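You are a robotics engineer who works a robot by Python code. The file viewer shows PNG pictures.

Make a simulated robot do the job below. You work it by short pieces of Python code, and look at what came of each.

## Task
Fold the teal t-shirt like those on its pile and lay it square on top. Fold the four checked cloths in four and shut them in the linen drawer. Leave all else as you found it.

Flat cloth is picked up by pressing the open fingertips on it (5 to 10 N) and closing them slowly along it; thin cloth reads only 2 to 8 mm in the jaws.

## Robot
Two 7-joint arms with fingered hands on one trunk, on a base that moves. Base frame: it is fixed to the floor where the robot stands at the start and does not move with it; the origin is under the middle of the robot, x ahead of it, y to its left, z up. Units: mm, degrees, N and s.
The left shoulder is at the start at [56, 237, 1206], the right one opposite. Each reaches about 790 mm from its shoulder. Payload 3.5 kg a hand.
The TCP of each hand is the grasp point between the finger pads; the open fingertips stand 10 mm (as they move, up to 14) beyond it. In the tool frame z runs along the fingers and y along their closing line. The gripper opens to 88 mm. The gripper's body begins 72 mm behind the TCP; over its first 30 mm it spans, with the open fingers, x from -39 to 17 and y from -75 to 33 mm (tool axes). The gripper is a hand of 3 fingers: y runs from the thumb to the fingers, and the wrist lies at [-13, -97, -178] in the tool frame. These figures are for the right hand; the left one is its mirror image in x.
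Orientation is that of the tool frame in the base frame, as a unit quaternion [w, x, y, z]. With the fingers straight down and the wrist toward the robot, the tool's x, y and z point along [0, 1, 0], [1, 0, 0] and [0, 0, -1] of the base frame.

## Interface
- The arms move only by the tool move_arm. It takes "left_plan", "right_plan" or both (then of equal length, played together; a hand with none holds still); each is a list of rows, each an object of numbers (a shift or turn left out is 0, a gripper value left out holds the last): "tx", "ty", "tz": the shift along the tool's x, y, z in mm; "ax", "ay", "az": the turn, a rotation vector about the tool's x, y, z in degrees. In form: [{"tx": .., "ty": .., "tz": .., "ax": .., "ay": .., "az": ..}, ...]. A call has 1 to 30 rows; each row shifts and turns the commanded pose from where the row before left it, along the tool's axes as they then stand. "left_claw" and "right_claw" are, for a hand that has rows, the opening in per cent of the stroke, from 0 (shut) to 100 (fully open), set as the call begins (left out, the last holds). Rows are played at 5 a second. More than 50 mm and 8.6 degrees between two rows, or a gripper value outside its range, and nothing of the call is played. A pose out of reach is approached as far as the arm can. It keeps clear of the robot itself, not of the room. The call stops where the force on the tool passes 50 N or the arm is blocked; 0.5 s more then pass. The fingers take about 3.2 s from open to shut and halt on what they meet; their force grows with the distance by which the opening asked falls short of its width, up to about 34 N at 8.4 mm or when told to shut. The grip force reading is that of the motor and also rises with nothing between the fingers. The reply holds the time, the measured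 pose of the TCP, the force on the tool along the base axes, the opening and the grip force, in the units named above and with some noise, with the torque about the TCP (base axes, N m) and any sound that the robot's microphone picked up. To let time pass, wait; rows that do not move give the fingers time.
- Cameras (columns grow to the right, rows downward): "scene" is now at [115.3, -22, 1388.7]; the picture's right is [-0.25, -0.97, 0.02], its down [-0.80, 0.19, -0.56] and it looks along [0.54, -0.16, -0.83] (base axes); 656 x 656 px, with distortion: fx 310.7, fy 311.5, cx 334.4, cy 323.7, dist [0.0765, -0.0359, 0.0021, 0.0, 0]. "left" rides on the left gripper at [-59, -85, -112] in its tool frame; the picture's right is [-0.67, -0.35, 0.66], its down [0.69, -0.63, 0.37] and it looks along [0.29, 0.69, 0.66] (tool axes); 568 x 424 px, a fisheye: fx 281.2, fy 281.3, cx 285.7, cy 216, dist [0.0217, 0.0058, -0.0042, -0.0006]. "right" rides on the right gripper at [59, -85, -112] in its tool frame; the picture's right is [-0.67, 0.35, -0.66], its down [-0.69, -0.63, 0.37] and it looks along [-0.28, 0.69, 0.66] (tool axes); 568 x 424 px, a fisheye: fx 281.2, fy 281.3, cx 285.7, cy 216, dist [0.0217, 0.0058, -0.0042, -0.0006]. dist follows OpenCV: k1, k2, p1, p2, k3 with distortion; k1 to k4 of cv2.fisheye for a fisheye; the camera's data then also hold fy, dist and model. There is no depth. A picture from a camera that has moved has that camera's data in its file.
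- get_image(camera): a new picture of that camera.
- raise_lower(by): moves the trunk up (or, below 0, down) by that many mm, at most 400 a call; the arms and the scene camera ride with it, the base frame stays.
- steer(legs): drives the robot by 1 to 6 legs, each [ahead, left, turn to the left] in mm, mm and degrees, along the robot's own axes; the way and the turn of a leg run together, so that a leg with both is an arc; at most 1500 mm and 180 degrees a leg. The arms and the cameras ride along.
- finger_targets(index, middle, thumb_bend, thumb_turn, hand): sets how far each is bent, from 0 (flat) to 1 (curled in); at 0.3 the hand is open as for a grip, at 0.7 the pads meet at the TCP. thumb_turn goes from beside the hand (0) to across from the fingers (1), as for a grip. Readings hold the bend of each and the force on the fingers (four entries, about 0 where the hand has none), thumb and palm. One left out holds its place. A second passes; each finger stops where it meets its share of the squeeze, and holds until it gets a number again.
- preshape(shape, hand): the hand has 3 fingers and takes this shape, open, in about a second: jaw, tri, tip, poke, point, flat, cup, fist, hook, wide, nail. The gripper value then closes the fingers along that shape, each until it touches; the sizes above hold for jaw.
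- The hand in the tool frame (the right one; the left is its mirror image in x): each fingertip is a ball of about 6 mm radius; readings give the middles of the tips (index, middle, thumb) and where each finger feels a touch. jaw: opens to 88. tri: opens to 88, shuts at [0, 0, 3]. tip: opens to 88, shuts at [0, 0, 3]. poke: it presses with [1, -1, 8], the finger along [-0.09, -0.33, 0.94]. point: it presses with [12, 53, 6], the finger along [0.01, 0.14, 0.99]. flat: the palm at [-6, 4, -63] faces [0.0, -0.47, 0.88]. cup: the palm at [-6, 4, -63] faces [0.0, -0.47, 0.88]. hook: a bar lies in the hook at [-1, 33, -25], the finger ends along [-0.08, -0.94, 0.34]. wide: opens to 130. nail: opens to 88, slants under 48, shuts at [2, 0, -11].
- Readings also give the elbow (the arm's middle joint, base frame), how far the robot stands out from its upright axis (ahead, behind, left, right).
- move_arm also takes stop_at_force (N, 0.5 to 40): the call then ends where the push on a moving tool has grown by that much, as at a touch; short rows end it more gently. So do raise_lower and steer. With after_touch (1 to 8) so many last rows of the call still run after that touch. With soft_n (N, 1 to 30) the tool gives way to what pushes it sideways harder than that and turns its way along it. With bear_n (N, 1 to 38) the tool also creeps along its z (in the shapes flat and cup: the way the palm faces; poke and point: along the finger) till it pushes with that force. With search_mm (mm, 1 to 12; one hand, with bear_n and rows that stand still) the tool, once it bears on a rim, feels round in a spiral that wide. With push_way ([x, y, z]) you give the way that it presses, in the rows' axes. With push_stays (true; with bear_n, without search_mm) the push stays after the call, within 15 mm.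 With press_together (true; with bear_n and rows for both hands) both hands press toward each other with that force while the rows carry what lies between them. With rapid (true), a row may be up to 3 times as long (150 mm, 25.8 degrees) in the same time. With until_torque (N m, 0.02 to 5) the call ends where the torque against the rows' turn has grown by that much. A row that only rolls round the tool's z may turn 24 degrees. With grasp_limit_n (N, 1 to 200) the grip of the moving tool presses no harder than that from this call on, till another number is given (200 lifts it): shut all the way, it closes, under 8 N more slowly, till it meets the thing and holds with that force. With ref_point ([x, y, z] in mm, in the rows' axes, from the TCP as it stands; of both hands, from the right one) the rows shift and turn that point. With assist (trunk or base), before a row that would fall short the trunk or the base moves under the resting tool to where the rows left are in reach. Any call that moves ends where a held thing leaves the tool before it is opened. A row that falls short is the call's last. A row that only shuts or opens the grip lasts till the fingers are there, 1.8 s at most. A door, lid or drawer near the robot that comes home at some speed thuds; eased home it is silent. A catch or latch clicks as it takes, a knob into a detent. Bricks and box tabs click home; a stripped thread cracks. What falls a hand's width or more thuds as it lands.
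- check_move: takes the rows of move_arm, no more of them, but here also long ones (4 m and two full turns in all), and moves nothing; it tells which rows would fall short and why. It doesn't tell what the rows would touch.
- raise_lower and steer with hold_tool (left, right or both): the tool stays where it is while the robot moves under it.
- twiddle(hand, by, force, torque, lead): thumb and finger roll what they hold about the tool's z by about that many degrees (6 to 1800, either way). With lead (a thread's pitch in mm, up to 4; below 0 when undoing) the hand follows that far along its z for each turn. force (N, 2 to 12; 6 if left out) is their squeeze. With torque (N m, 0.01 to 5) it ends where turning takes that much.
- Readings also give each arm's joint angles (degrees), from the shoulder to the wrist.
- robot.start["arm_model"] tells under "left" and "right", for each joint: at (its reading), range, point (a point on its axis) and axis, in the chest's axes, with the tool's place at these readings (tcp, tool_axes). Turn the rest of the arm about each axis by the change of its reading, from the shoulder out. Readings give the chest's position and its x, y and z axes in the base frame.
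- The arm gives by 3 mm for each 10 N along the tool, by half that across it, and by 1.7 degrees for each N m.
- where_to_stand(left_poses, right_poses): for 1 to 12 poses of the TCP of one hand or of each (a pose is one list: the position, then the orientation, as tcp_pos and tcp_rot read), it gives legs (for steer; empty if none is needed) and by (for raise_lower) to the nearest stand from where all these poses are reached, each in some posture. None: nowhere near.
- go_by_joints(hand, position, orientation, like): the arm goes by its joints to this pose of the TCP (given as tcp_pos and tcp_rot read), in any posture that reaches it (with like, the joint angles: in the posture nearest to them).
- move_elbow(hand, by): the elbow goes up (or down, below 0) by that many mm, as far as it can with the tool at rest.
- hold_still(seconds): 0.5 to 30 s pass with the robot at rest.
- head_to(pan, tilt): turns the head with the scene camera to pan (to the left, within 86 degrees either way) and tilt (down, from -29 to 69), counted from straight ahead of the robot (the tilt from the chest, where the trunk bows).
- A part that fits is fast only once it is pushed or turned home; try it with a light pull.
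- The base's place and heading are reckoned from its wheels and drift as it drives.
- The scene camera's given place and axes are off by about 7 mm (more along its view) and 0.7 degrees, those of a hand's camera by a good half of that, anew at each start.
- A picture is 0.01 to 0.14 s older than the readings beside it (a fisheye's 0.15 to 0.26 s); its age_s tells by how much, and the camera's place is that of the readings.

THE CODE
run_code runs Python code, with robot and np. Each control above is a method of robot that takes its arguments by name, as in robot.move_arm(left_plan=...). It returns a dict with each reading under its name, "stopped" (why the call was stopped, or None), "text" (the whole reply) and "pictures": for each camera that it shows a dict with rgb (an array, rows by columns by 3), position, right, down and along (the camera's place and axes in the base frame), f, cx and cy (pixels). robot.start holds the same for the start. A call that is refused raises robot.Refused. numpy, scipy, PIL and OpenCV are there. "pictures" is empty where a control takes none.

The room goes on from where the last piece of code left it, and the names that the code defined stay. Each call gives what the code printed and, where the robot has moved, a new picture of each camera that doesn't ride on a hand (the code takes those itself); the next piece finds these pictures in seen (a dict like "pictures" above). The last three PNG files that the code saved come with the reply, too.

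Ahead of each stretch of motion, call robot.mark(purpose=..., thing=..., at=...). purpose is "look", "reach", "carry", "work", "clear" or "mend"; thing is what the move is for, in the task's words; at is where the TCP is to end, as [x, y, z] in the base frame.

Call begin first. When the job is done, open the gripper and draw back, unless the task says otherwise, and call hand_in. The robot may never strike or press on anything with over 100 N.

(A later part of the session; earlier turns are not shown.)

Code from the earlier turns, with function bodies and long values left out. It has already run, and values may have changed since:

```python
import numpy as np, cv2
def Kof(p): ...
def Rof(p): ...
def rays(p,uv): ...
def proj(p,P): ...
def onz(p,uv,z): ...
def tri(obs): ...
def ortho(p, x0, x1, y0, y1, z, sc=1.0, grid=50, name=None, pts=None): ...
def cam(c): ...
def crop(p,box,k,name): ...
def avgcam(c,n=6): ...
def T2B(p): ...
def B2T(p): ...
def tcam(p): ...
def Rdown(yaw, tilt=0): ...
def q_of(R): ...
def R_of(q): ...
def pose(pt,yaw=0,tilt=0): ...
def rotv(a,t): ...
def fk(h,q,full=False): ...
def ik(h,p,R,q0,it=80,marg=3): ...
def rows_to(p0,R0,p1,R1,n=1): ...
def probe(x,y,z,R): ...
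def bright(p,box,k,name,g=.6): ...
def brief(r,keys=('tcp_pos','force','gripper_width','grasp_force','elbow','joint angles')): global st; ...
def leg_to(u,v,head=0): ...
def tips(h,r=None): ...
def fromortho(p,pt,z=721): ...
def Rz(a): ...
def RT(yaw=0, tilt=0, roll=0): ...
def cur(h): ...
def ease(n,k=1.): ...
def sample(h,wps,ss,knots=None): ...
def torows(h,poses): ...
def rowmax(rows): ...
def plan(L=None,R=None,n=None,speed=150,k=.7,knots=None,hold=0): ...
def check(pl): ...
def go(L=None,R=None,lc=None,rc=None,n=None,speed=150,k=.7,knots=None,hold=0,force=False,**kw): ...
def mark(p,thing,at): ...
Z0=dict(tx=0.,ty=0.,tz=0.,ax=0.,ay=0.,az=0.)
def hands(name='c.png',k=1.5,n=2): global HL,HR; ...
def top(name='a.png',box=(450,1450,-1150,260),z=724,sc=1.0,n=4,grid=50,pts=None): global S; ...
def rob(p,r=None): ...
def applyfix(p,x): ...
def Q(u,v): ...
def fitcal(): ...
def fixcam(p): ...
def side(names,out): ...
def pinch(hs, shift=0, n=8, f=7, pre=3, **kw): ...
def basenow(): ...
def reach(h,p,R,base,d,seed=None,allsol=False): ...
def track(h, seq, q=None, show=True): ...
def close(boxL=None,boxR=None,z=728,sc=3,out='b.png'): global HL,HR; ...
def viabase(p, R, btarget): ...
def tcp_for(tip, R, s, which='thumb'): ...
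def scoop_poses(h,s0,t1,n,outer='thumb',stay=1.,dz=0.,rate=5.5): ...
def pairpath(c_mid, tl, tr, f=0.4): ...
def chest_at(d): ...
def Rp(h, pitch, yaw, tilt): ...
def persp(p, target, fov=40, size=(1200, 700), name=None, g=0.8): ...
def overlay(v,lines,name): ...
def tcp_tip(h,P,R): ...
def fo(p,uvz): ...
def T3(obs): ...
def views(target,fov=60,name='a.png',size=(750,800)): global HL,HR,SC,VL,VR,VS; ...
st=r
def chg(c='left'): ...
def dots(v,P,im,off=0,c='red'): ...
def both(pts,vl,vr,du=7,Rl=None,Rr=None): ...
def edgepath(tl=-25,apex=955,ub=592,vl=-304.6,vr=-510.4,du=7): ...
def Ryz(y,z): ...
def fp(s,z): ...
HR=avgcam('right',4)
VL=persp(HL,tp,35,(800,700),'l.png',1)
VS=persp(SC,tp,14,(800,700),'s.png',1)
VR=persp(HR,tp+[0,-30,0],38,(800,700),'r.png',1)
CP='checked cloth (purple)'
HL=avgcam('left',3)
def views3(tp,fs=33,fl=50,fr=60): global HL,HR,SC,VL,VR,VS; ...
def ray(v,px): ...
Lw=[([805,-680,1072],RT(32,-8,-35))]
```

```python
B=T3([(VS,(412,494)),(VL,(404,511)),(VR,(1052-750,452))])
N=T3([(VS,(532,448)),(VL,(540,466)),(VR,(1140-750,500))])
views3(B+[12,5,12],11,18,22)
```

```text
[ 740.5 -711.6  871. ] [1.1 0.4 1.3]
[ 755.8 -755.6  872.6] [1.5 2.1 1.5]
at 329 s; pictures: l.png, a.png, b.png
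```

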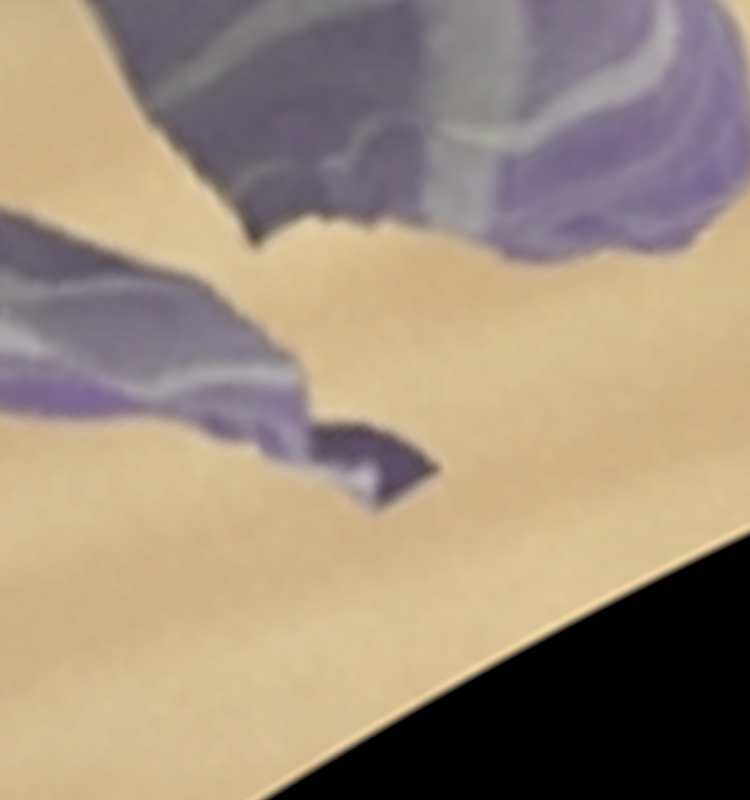

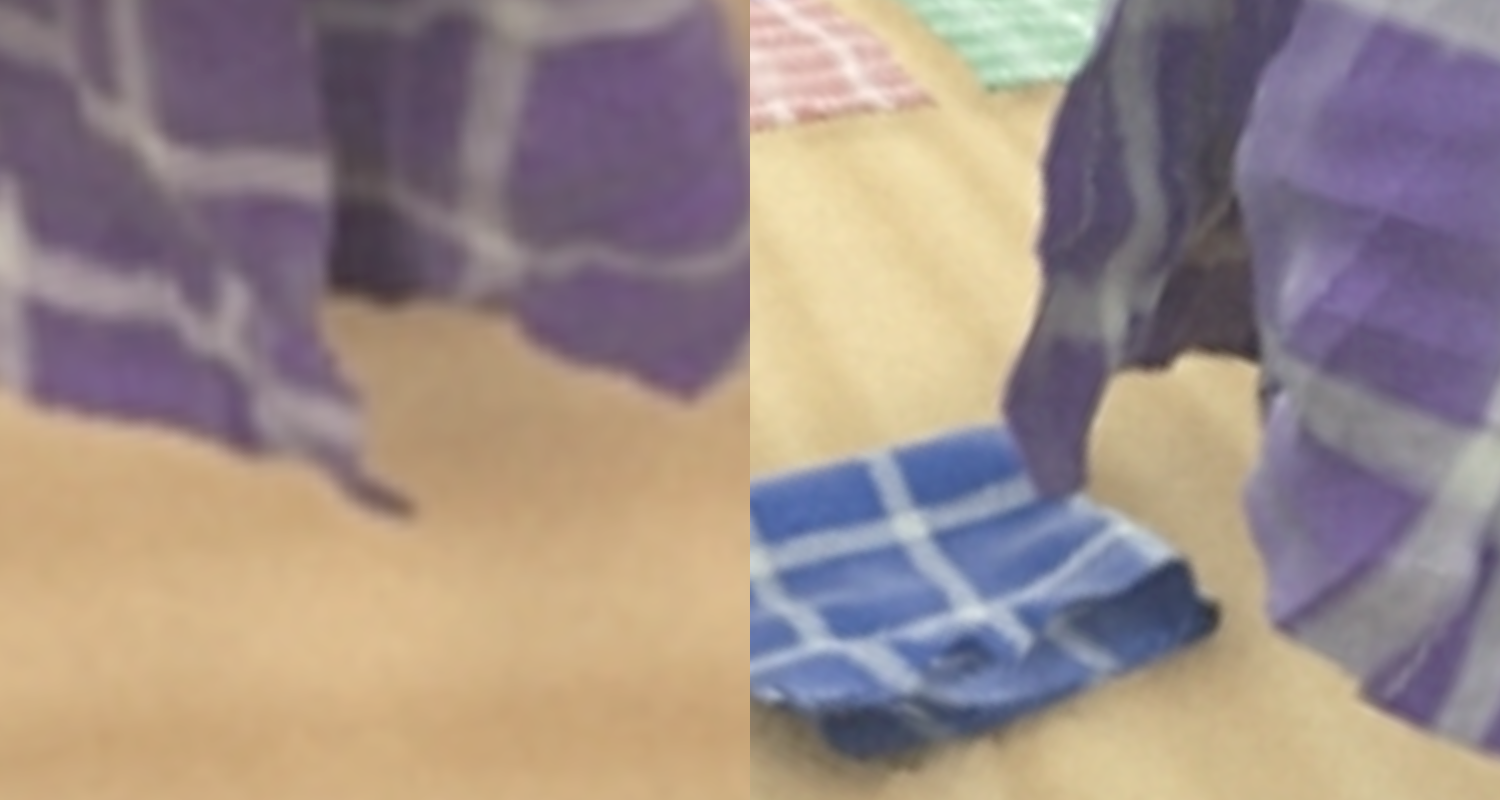

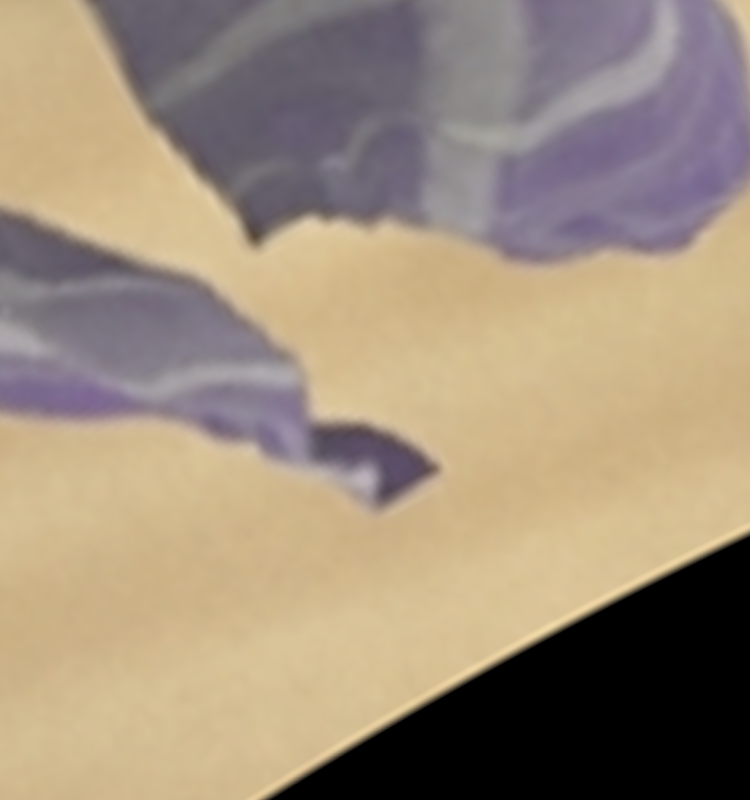

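```python
E5=T3([(VS,(358,415)),(VL,(378,470)),(VR,(1042-750,305))])
X5=T3([(VS,(235,335)),(VR,(1120-750,300))])
E1=T3([(VS,(262,452)),(VR,(1115-750,372))])
E4=T3([(VS,(330,178)),(VL,(302,378))])
def Rap(hd,dn):
    a=np.radians(hd); b=np.radians(dn); return Ryz([np.sin(a),-np.cos(a),0],[np.cos(a)*np.cos(b),np.sin(a)*np.cos(b),-np.sin(b)])
P=np.array([749,-698,881.])
for hd,dn in ((45,30),(52,30),(45,40),(60,30)):
    Rg=Rap(hd,dn); G=P-Rg[:,2]*2.5
    Rw=[([700,-820,905],Rap(hd+18,dn+5)),(G-Rg[:,2]*55,Rg),(G,Rg)]
    ok,t=check(plan(None,Rw,speed=100)); print(hd,dn,ok,t[:260])
    track('right',[None]+[(w[0],w[1],basenow(),1199-st['chest position'][2]) for w in Rw])
```

```text
[ 742.  -703.1  897.9] [0.6 1.3 0.9]
[ 760.3 -686.1  890.4] [0.9 0.9]
[ 753.5 -689.4  877.3] [4.5 4.5]
[ 755.8 -699.8  938.9] [0.8 0.8]
45 30 True every row is in reach
right [ 700 -820  905] err 0.2 q [-13  24 -16 138  24 -57  93] elb [  298.  -1038.7   919.5]
right [ 713.8 -733.2  909.8] err 0.0 q [-19  -8 -31 130 -19 -54 101] elb [ 269.5 -863.7  907.8]
right [ 747.5 -699.5  882.2] err 0.1 q [-13 -13 -30 118 -26 -49 104] elb [ 300.8 -841.3  904.6]
52 30 True every row is in reach
right [ 700 -820  905] err 0.2 q [-11  32 -16 136  33 -53  89] elb [  316.  -1074.6   934.3]
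right [ 718.3 -737.2  909.8] err 0.0 q [-14  -2 -28 131  -6 -56  96] elb [ 287.6 -899.3  897.8]
right [ 747.7 -699.7  882.2] err 0.1 q [-10  -7 -28 119 -13 -51  98] elb [ 313.7 -872.8  895.2]
45 40 True every row is in reach
right [ 700 -820  905] err 0.2 q [ -6  30 -21 141  24 -75 105] elb [  339.6 -1062.2   923.8]
right [ 717.9 -729.1  918. ] err 0.0 q [ -3   2 -38 132 -11 -86 119] elb [ 342.8 -913.1  887.8]
right [ 747.6 -699.4  882.6] err 0.1 q [  2   0 -38 119 -15 -80 123] elb [ 368.4 -903.4  887.2]
60 30 True every row is in reach
right [ 700 -820  905] err 0.1 q [ -7  41 -17 133  43 -47  83] elb [  339.5 -1111.5   956.9]
right [ 724.1 -741.1  909.8] err 0.0 q [-10   6 -24 131   9 -57  92] elb [ 312.9 -943.   892.5]
right [ 747.9 -699.9  882.2] err 0.1 q [ -6   0 -27 120   1 -51  93] elb [ 332.9 -910.7  888.9]
at 329 s; pictures: scene
```

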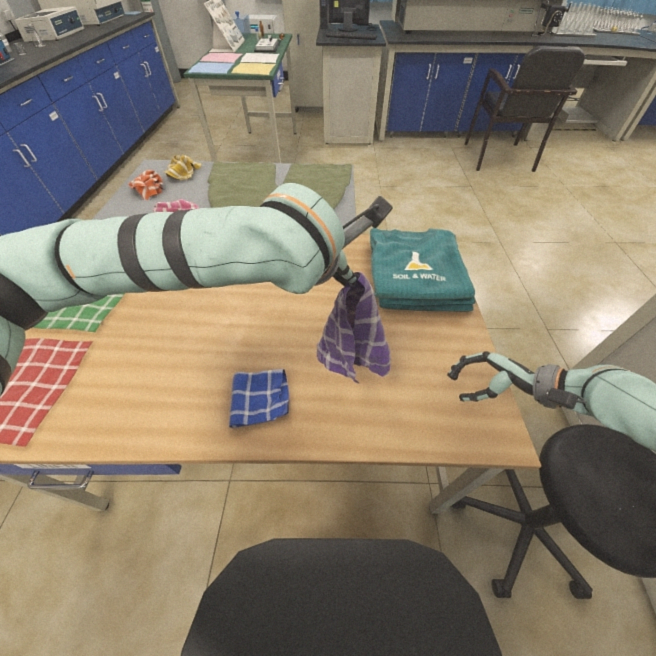

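```python
P=np.array([752,-694.5,885.]); Rg=Rap(46,28); G=P-Rg[:,2]*2.5
Rw=[([692,-815,905],Rap(64,34)),(G-Rg[:,2]*62,Rg),(G,Rg)]
mark('reach',CP,G)
go(R=Rw,rc=32,speed=95)
print(B2T(tips('right')))
views3(P,14,25,50)
```

```text
t 333.0 stopped None base [234.7, -716.8, -5.3] chest [236.3, -719.1, 1192.1] pitch 5.5 out [510.0, 260.0, 390.0, 320.0]
  left T [ 805.6 -678.5 1072. ] F [-1.6 -2.3 -0.1] w 0.0 g 15.3 elb [ 655.3 -341.6 1179. ] q [  82   40  -61  118   82 -111  169] ff [0.1, 0.0, 0.0, 0.1, 0.0, 0.0]
  right T [ 750.  -696.2  886.8] F [-0.6  1.1  1.1] w 29.5 g 0.1 elb [ 354.6 -929.3  887. ] q [ -2   4 -39 119 -24 -64 131] ff [0.0, 0.1, 0.0, 0.0, 0.1, 0.1]
  >> right joints allow a turn about the tool's z of: [10.0, -300.0]
[[ 768.  -706.4  890.1]
 [ 763.  -711.   877.5]
 [ 736.1 -680.5  885.6]]
at 333 s; pictures: scene, l.png, a.png, b.png
```

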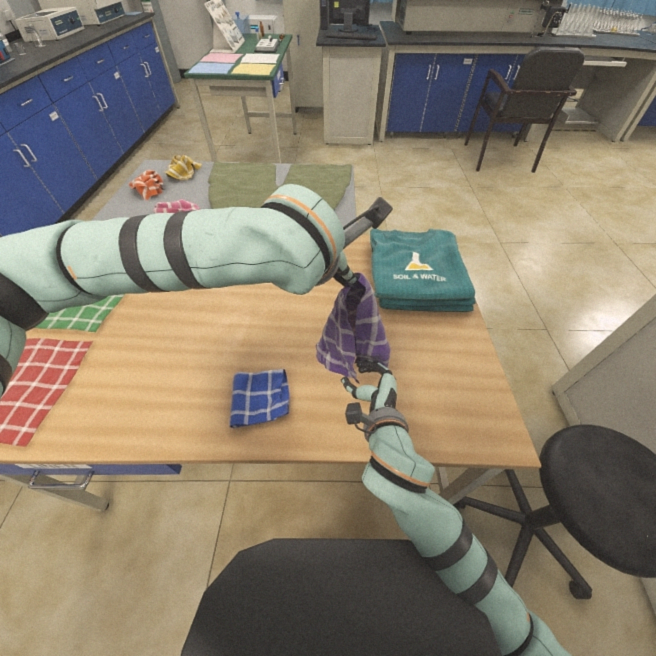

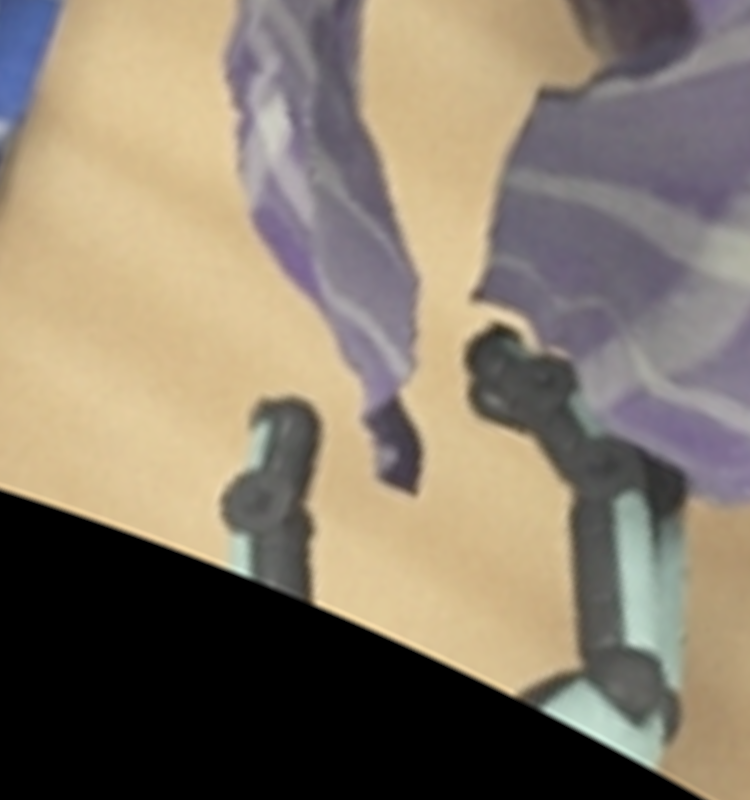

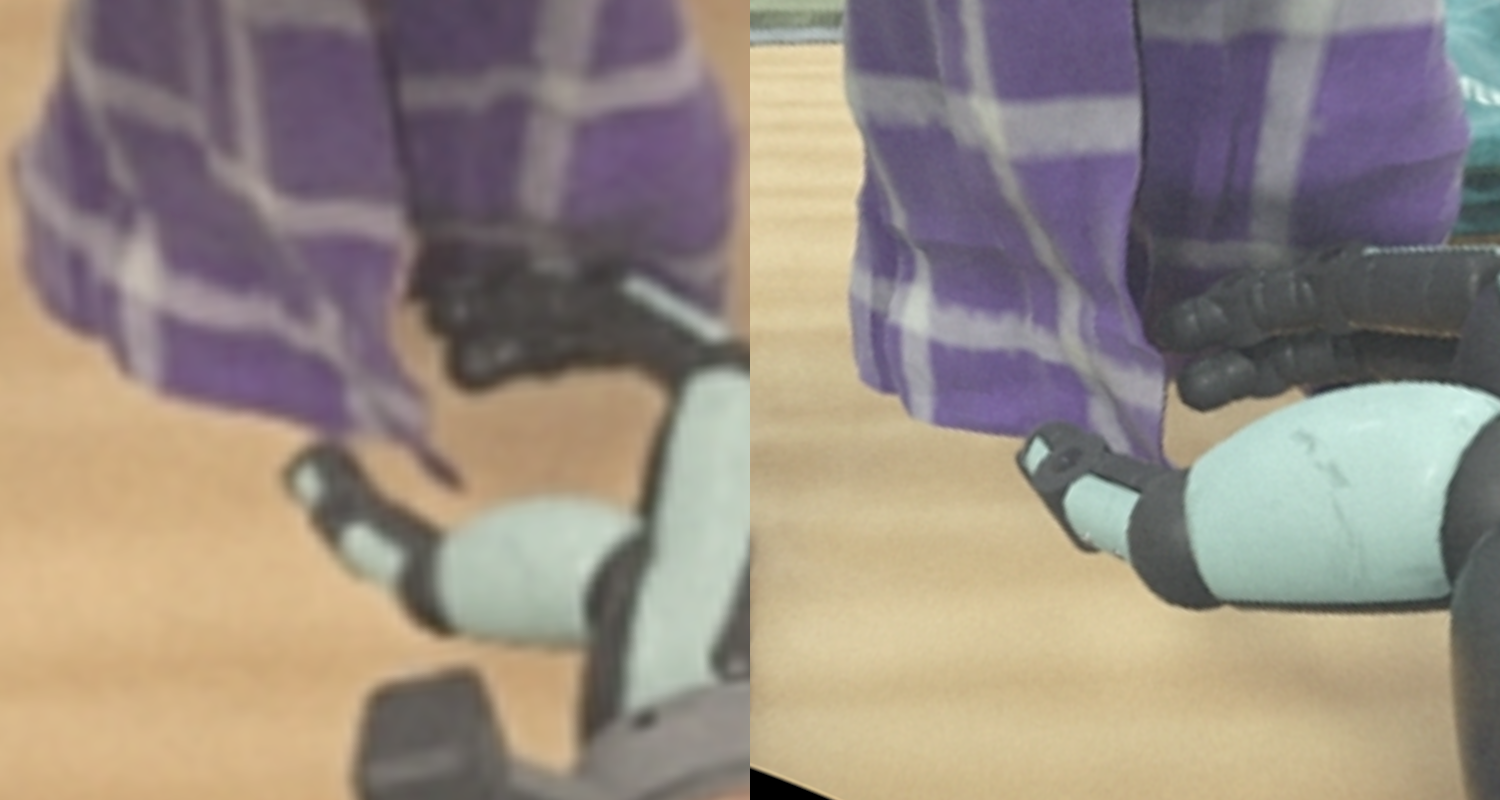

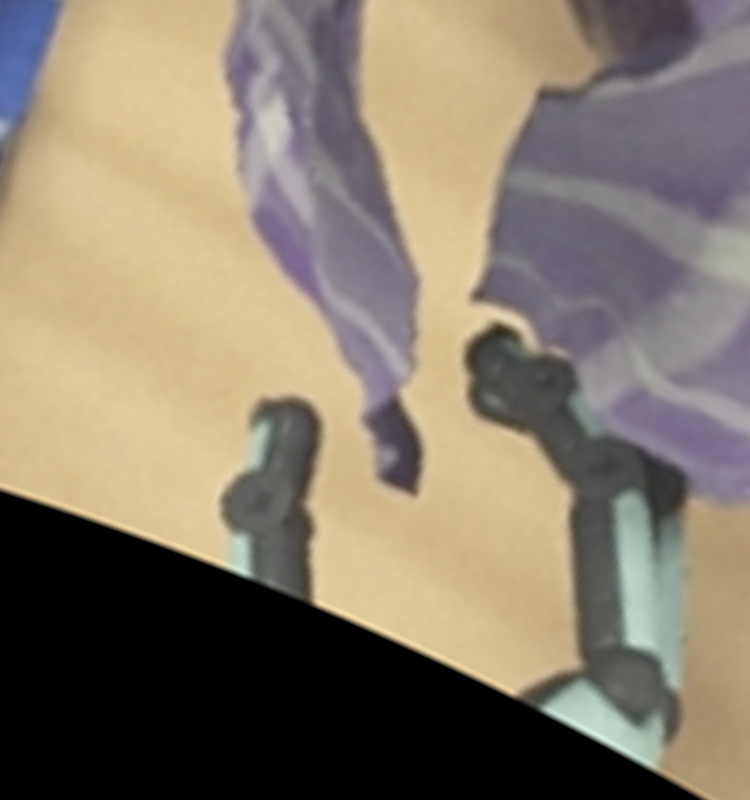

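```python
r=robot.move_arm(right_plan=[dict(Z0,tz=.6,tx=.5)]*5+[Z0]*3,right_claw=0); brief(r)
Lw=[([775,-650,1040],RT(15,-11,-34)),([728,-622,988],RT(-4,-15,-32))]
Rw=[([742,-765,905],RT(-15,0,52)),([735,-822,990],RT(6,-15,32))]
mark('work',CP,Lw[-1][0])
go(L=Lw,R=Rw,speed=90,knots=[0,.48,1],hold=2)
hands('c.png')
SC=fixcam(avgcam('scene',3)); VS=persp(SC,[728,-720,900],50,(1000,800),'a.png',1)
```

```text
t 336.8 stopped None base [234.7, -716.8, -5.3] chest [236.3, -719.2, 1192.2] pitch 5.5 out [510.0, 260.0, 390.0, 320.0]
  left T [ 805.5 -678.5 1072. ] F [-1.6 -1.8 -0.5] w 0.0 g 15.6 elb [ 655.3 -341.6 1179. ] q [  82   40  -61  118   82 -111  169] ff [0.0, 0.0, 0.0, 0.0, 0.0, 0.1]
  right T [ 752.8 -693.5  887.9] F [-0.5  1.3  0.7] w 0.0 g 15.3 elb [ 366.4 -934.9  887. ] q [  0   6 -40 118 -24 -66 134] ff [0.1, 0.0, 0.0, 0.0, 0.0, 0.0]
  >> left_mean force: [-1.82, -1.61, -0.58]
  >> right_mean force: [-0.29, 1.28, 0.66]
  >> right joints allow a turn about the tool's z of: [20.0, -310.0]
t 339.7 stopped None base [234.6, -716.8, -5.3] chest [236.5, -720.0, 1192.8] pitch 5.4 out [460.0, 260.0, 500.0, 570.0]
  left T [ 727.2 -623.3  988.5] F [-1.  -7.6  1. ] w 0.0 g 15.1 elb [ 581.7 -245.  1116. ] q [ 59  55 -53 126  83 -79 111] ff [0.1, 0.1, 0.0, 0.0, 0.1, 0.1]
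  right T [ 734.2 -821.8  991.1] F [ 0.5  5.4 -1.3] w 0.0 g 15.2 elb [  537.5 -1176.6  1140. ] q [ 45  72 -41 129  91 -70  94] ff [0.1, 0.0, 0.1, 0.0, 0.0, 0.1]
  >> left_mean force: [-2.09, -6.9, 0.4]
  >> right_mean force: [1.23, 5.05, -1.48]
  >> left joints allow a turn about the tool's z of: [140.0, -100.0]
  >> right joints allow a turn about the tool's z of: [110.0, -110.0]
at 341 s; pictures: scene, c.png, a.png
```

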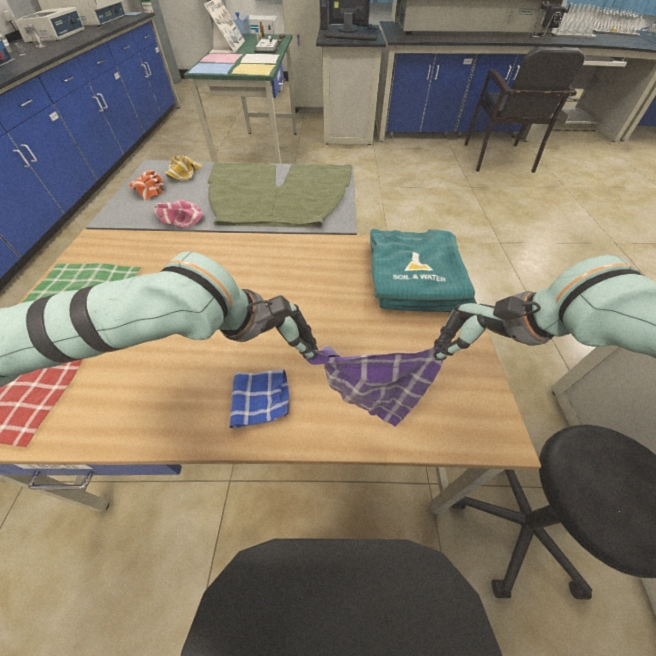

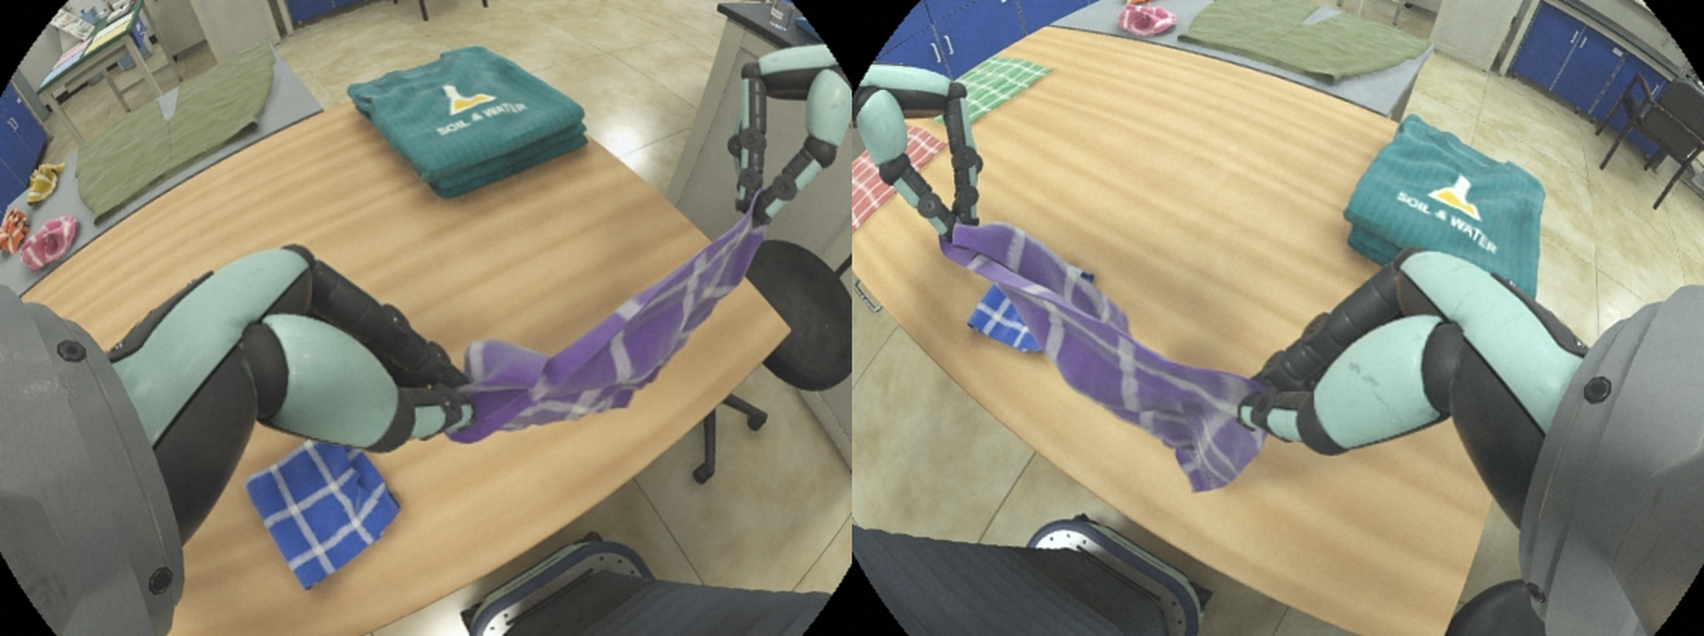

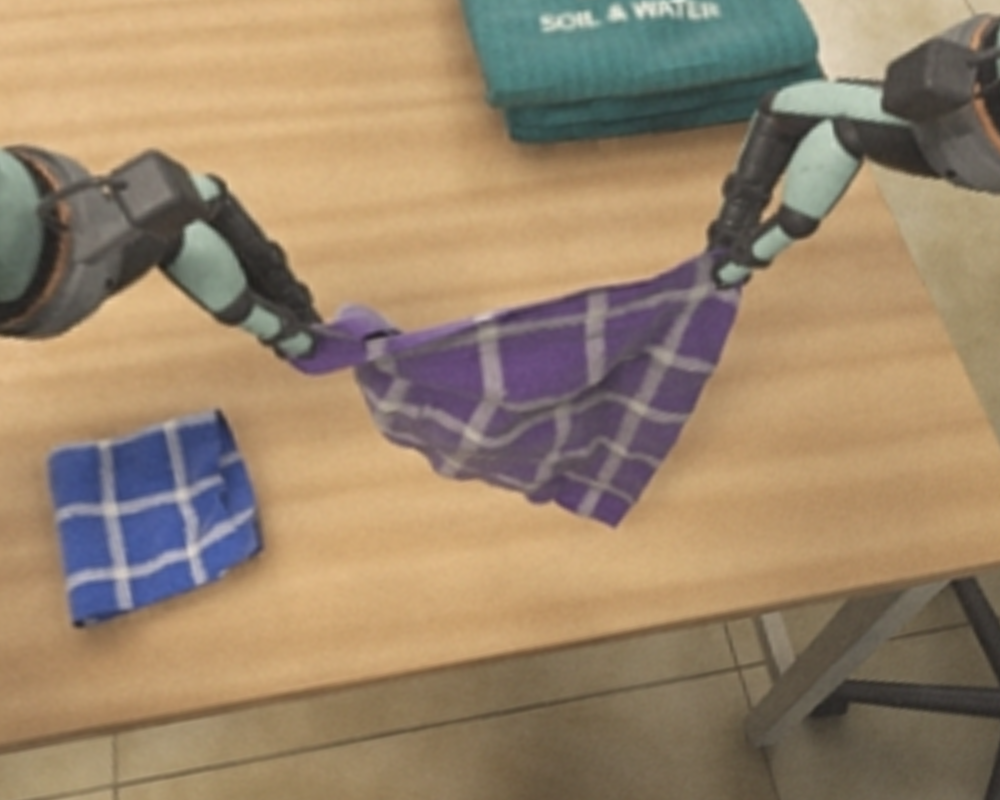

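```python
print([(j['range']) for j in robot.start['arm_model']['left']['joints']] if 'joints' in robot.start['arm_model']['left'] else robot.start['arm_model']['left'].keys())
for yw_,tl,ro in ((35,-30,-5),(50,-20,-10),(60,0,-10),(60,20,-20),(80,20,-20),(45,-40,0),(90,30,-30),(70,0,-40)):
    Lw=[([728,-636,985],RT(yw_,tl,ro))]
    ok,t=check(plan(Lw,None,speed=100)); print(yw_,tl,ro,ok,t[:150])
```

```text
dict_keys(['at', 'range', 'point', 'axis', 'slides', 'tcp', 'tool_axes'])
35 -30 -5 True every row is in reach
50 -20 -10 True every row is in reach
60 0 -10 False left hand would fall short: row 7, 8, 9, 10 (row 7: joint 7 at its end (1 is at the shoulder); short by 2.0 mm and 8.0 degrees; another posture of the
60 20 -20 False left hand would fall short: row 11 (row 11: the arm would meet the robot's body; short by 1.0 mm and 5.0 degrees; the last pose is in reach with the t
80 20 -20 False left hand would fall short: row 8, 9, 10, 11, 12, 13, 14 (row 8: the arm would meet the robot's body; short by 1.0 mm and 5.0 degrees; another posture
45 -40 0 True every row is in reach
90 30 -30 False left hand would fall short: row 11, 12, 13, 14, 15, 16 (row 11: the arm would meet the robot's body; short by 1.0 mm and 7.0 degrees; another posture 
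70 0 -40 True every row is in reach
at 342 s; pictures: scene
```

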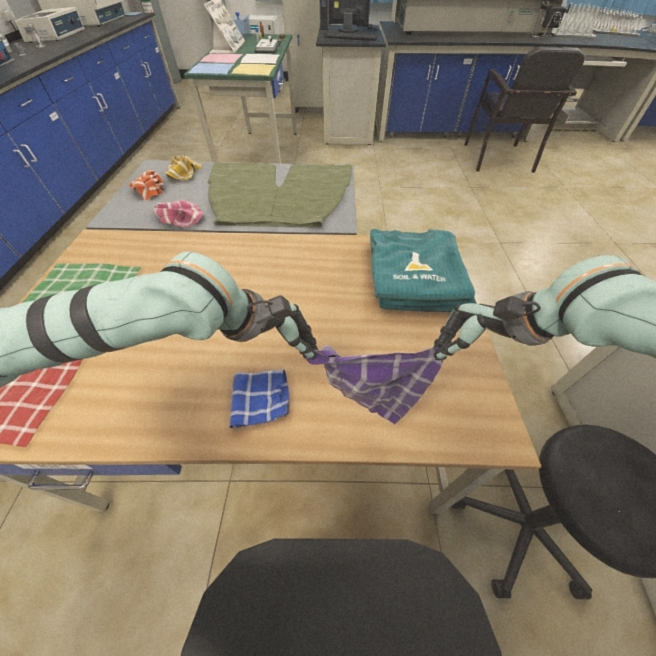

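```python
Lw=[([728,-634,988],RT(48,-28,-5))]
mark('work',CP,Lw[-1][0])
go(L=Lw,n=8,k=.6,hold=4)
hands('c.png')
SC=fixcam(avgcam('scene',3)); VS=persp(SC,[728,-720,900],50,(1000,800),'a.png',1)
```

```text
t 344.4 stopped None base [234.7, -716.8, -5.3] chest [236.8, -720.4, 1193.1] pitch 5.4 out [460.0, 260.0, 390.0, 570.0]
  left T [ 728.3 -633.6  988.1] F [-0.7 -0.8 -2.1] w 0.0 g 15.1 elb [ 653.3 -333.8 1208. ] q [  88   43  -74  114  115 -110  172] ff [0.1, 0.0, 0.0, 0.1, 0.0, 0.0]
  right T [ 734.9 -823.1  990.1] F [ 0.7 -0.2 -0.4] w 0.0 g 14.7 elb [  535.6 -1176.8  1140. ] q [ 45  72 -41 129  91 -70  94] ff [0.2, 0.0, 0.1, 0.0, 0.0, 0.0]
  >> left_mean force: [-0.6, -0.6, -1.86]
  >> right_mean force: [0.68, -0.3, -0.36]
  >> left joints allow a turn about the tool's z of: [190.0, -40.0]
at 345 s; pictures: scene, c.png, a.png
```

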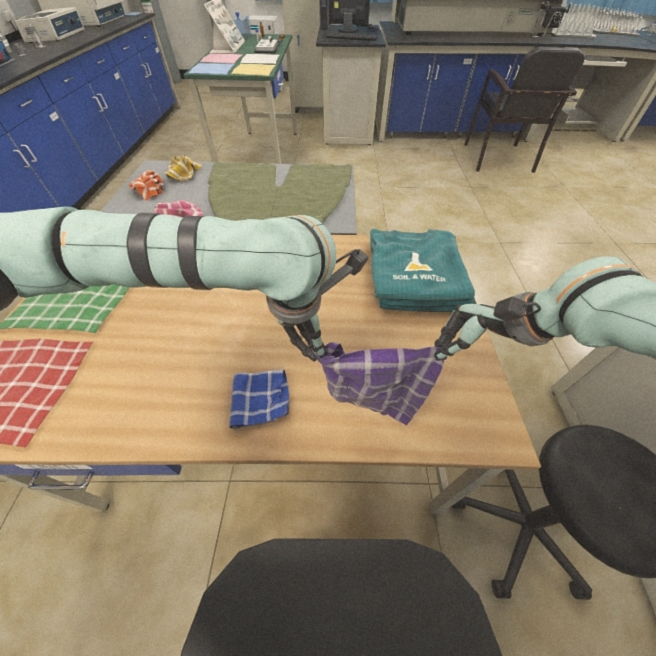

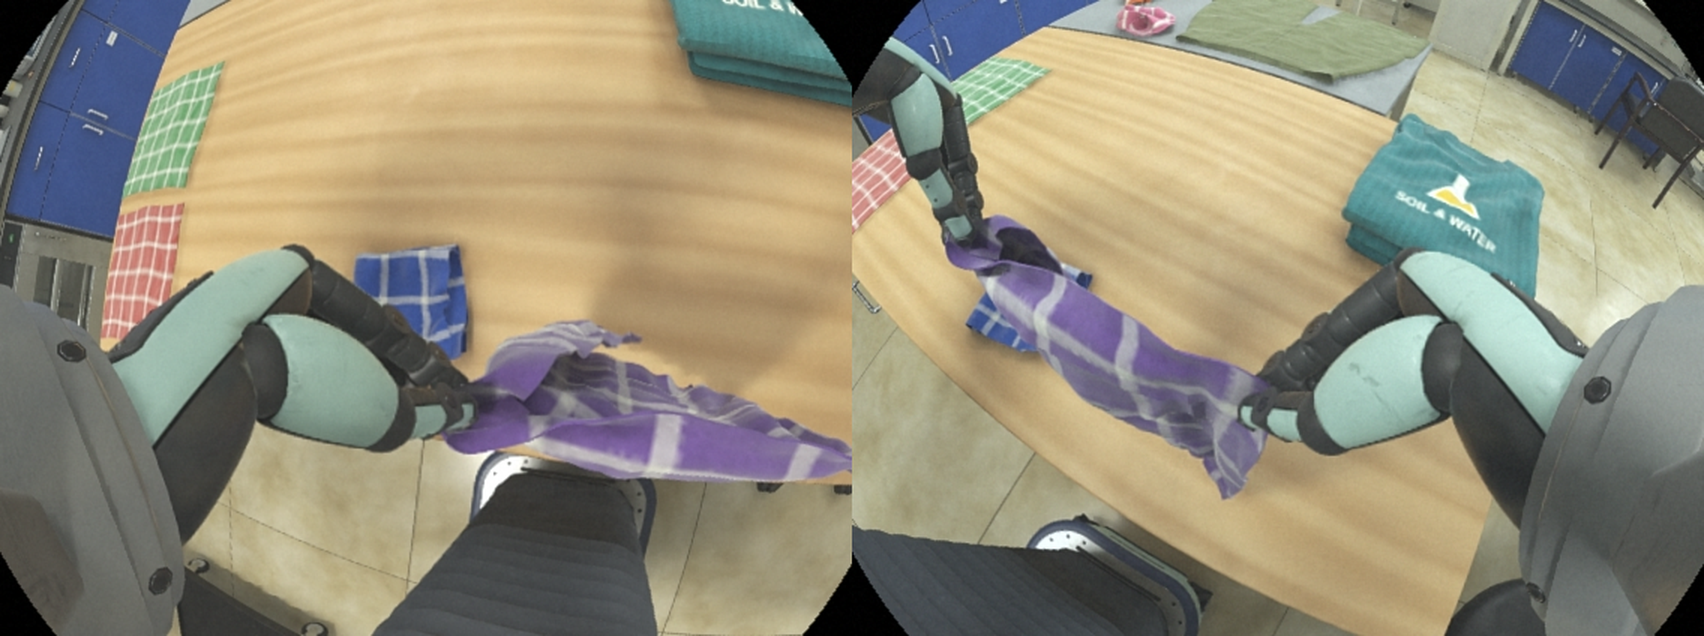

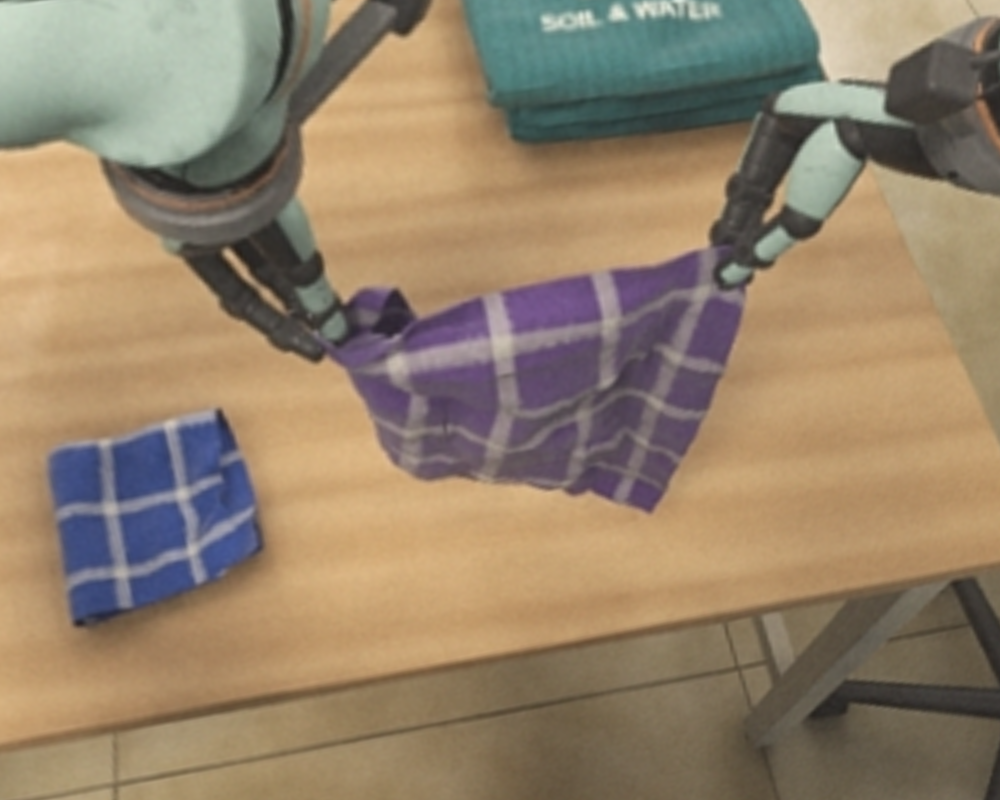

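```python
Lw=[([738,-655,930],RT(25,-22,-22)),([755,-705,885],RT(0,-15,-42))]
Rw=[([757,-800,1035],RT(6,-15,16)),([778,-778,1063],RT(5,-15,0))]
print(check(plan(Lw,Rw,speed=100)))
mark('mend',CP,Lw[-1][0])
go(L=Lw,R=Rw,speed=90,knots=[0,.5,1])
Lw=[([755,-704,885],RT(0,-15,-42)),([748,-680,895],RT(-3,-15,-46)),([730,-600,890],RT(-8,-15,-60))]
go(L=Lw,lc=45,n=11,k=.4,knots=[0,.35,.6,1],hold=4)
views3([765,-745,890],30,55,50)
side(['s.png','l.png'],'a.png')
```

```text
(True, 'every row is in reach')
t 347.0 stopped None base [234.6, -716.8, -5.3] chest [237.5, -719.4, 1192.3] pitch 5.5 out [510.0, 260.0, 430.0, 460.0]
  left T [ 755.8 -704.8  887.8] F [-0.9 -3.   5.9] w 0.0 g 15.0 elb [ 591.3 -305.3 1046. ] q [ 54  39 -66 110  54 -59 118] ff [0.0, 0.2, 0.0, 0.0, 0.0, 0.1]
  right T [ 777.7 -776.8 1060.6] F [-0.4 -0.  -5.7] w 0.0 g 15.2 elb [  652.  -1067.6  1224.9] q [  86   55  -62  115  110 -110  110] ff [0.0, 0.0, 0.0, 0.0, 0.0, 0.1]
  >> left joints allow a turn about the tool's z of: [350.0, -60.0]
  >> right joints allow a turn about the tool's z of: [80.0, -110.0]
t 350.8 stopped None base [234.7, -716.8, -5.3] chest [237.1, -718.9, 1192.3] pitch 5.5 out [510.0, 260.0, 530.0, 460.0]
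  left T [ 729.5 -600.8  888.6] F [-2.3 -2.2 -1. ] w 39.8 g 0.0 elb [ 523.8 -208.9 1088. ] q [ 46  62 -69 114  72 -19  82] ff [0.0, 0.1, 0.0, 0.1, 0.0, 0.0]
  right T [ 777.8 -776.5 1063.2] F [ 1.  -1.9  0.9] w 0.0 g 15.2 elb [  652.1 -1068.6  1226. ] q [  86   56  -62  115  111 -110  110] ff [0.0, 0.0, 0.1, 0.0, 0.0, 0.0]
  >> left_mean force: [-2.85, -2.18, -0.56]
  >> right_mean force: [0.8, -2.0, 0.84]
  >> left joints allow a turn about the tool's z of: [10.0, -120.0]
Traceback (most recent call last):
  File "code121", line 9, in <module>
    side(['s.png','l.png'],'a.png')
    ~~~~^^^^^^^^^^^^^^^^^^^^^^^^^^^
  File "code20", line 11, in side
    ims=[Image.open(n) for n in names]; o=Image.new('RGB',(sum(i.width for i in ims),max(i.height for i in ims))); x=0
         ~~~~~~~~~~^^^
FileNotFoundError: [Errno 2] No such file or directory: 's.png'
at 351 s; pictures: scene, l.png, a.png, b.png
```

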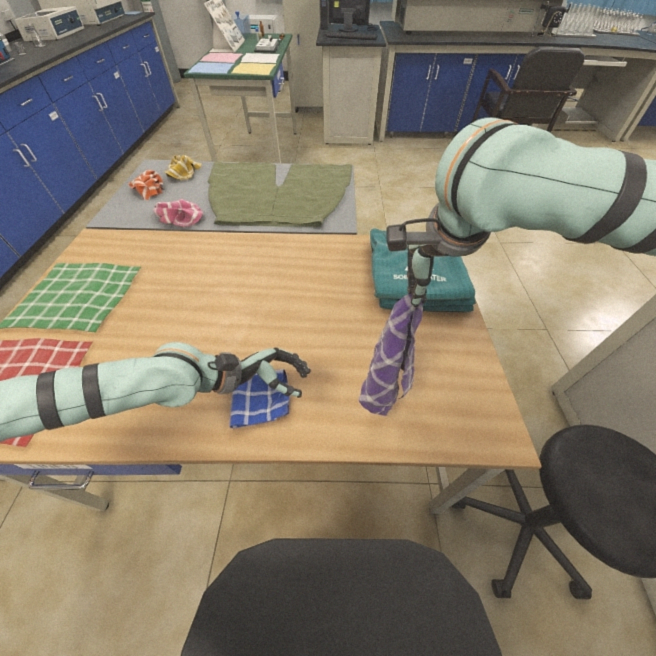

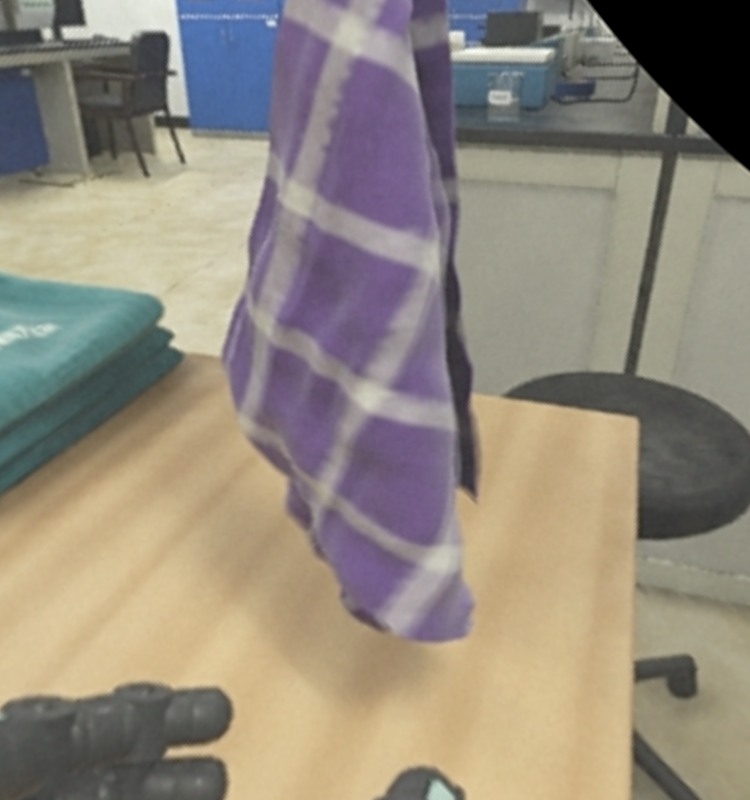

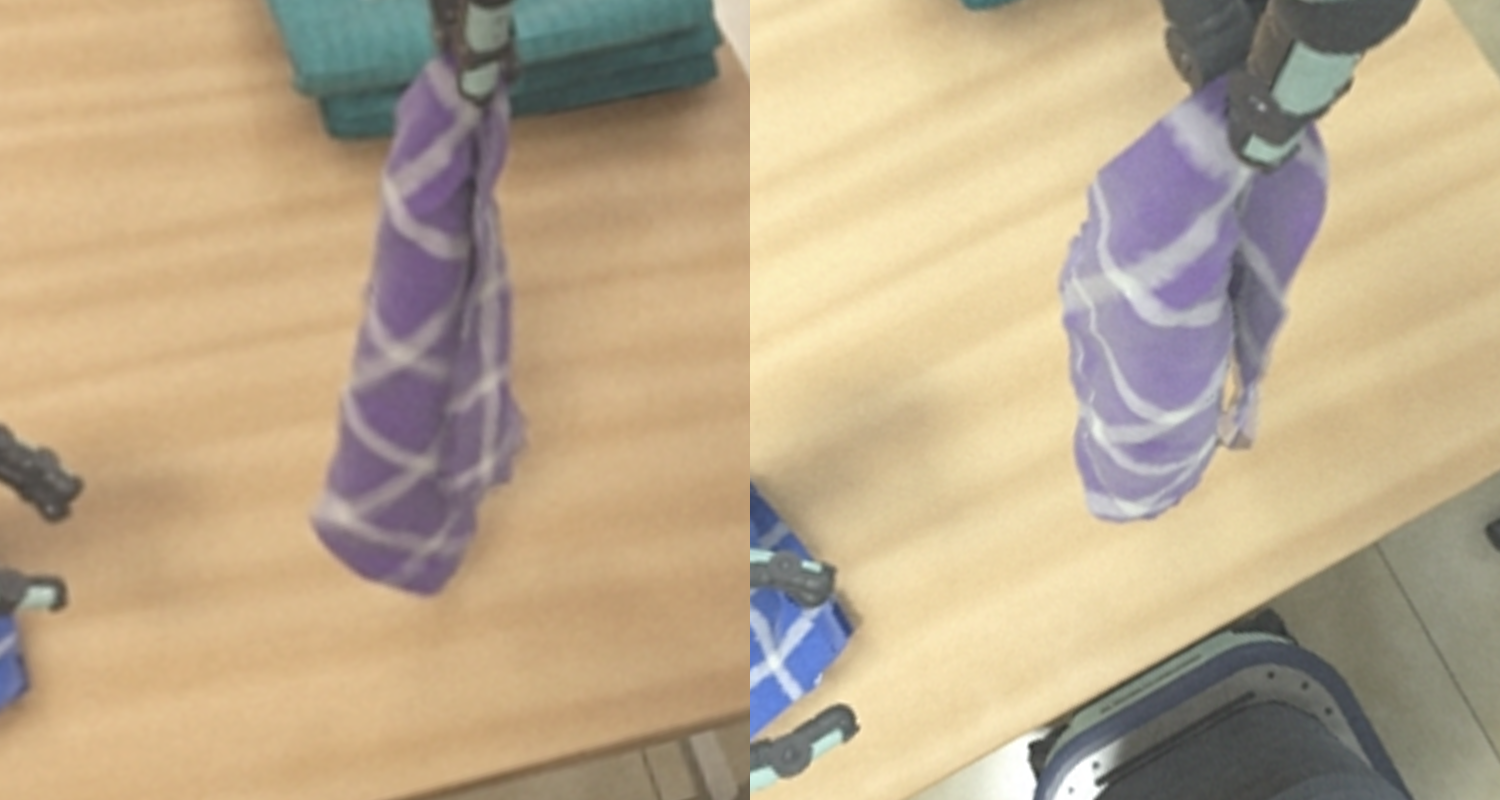

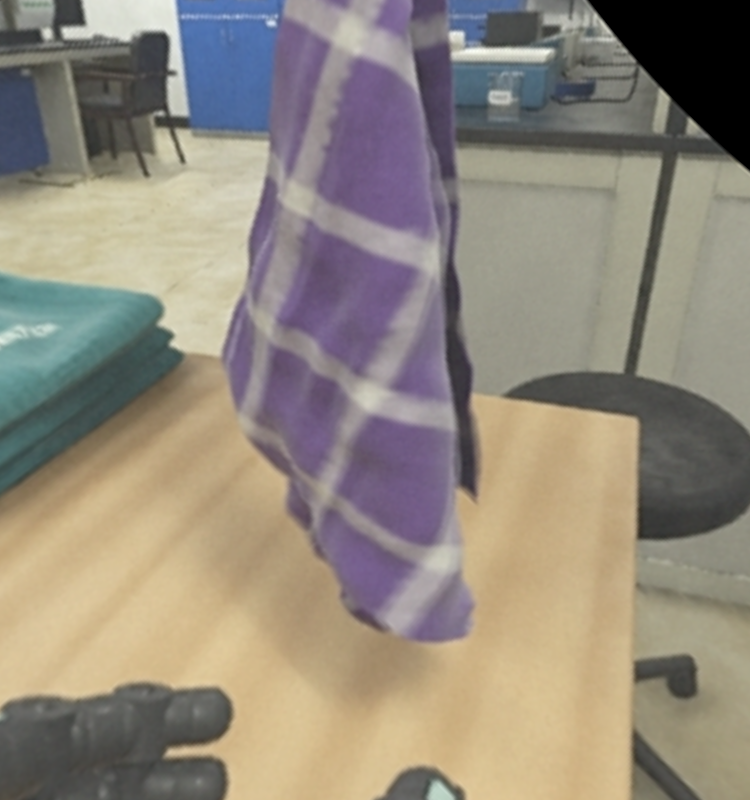

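```python
Rw=[([778,-778,1063],RT(80,-8,0))]
mark('mend',CP,Rw[-1][0])
go(R=Rw,n=13,k=1,hold=8)
def views3(tp,fs=33,fl=50,fr=60,main='left'):
    global SC,HL,HR,VS,VL,VR
    SC=fixcam(avgcam('scene',3)); HL=avgcam('left',2); HR=avgcam('right',2)
    VS=persp(SC,tp,fs,(750,800),'s.png',.85); VR=persp(HR,tp,fr,(750,800),'r.png',.85); VL=persp(HL,tp,fl,(750,800),'l.png',.85)
    side(['s.png','l.png' if main=='left' else 'r.png'],'a.png')
brief(robot.hold_still(seconds=0.8))
views3([765,-755,880],26,50,40)
```

```text
t 355.9 stopped None base [234.7, -716.8, -5.3] chest [237.2, -719.1, 1192.3] pitch 5.5 out [500.0, 260.0, 530.0, 480.0]
  left T [ 729.5 -600.5  888. ] F [-1.7 -2.8 -0.3] w 39.8 g 0.0 elb [ 523.8 -208.9 1088. ] q [ 46  62 -69 114  72 -19  82] ff [0.0, 0.0, 0.0, 0.0, 0.0, 0.0]
  right T [ 778.  -777.4 1062.9] F [ 2.  -0.8 -0.8] w 0.0 g 14.7 elb [  640.  -1077.1  1141. ] q [  67   50  -38  106  123 -104   19] ff [0.0, 0.2, 0.0, 0.0, 0.0, 0.0]
  >> left_mean force: [-1.94, -2.63, -0.42]
  >> right_mean force: [1.94, -0.93, -0.76]
  >> right joints allow a turn about the tool's z of: [160.0, -50.0]
t 356.8 stopped None base [234.7, -716.8, -5.3] chest [237.2, -719.1, 1192.3] pitch 5.5 out [500.0, 260.0, 530.0, 480.0]
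  left T [ 729.5 -600.5  888. ] F [-1.6 -2.9 -0.5] w 39.8 g 0.0 elb [ 523.8 -208.9 1088. ] q [ 46  62 -69 114  72 -19  82] ff [0.0, 0.0, 0.0, 0.1, 0.0, 0.0]
  right T [ 778.  -777.4 1062.9] F [ 2.  -0.8 -0.8] w 0.0 g 15.1 elb [  640.  -1077.1  1141. ] q [  67   50  -38  106  123 -104   19] ff [0.0, 0.0, 0.0, 0.0, 0.0, 0.0]
  >> left_mean force: [-1.92, -2.63, -0.41]
  >> right_mean force: [1.93, -0.93, -0.76]
at 357 s; pictures: scene, r.png, a.png
```

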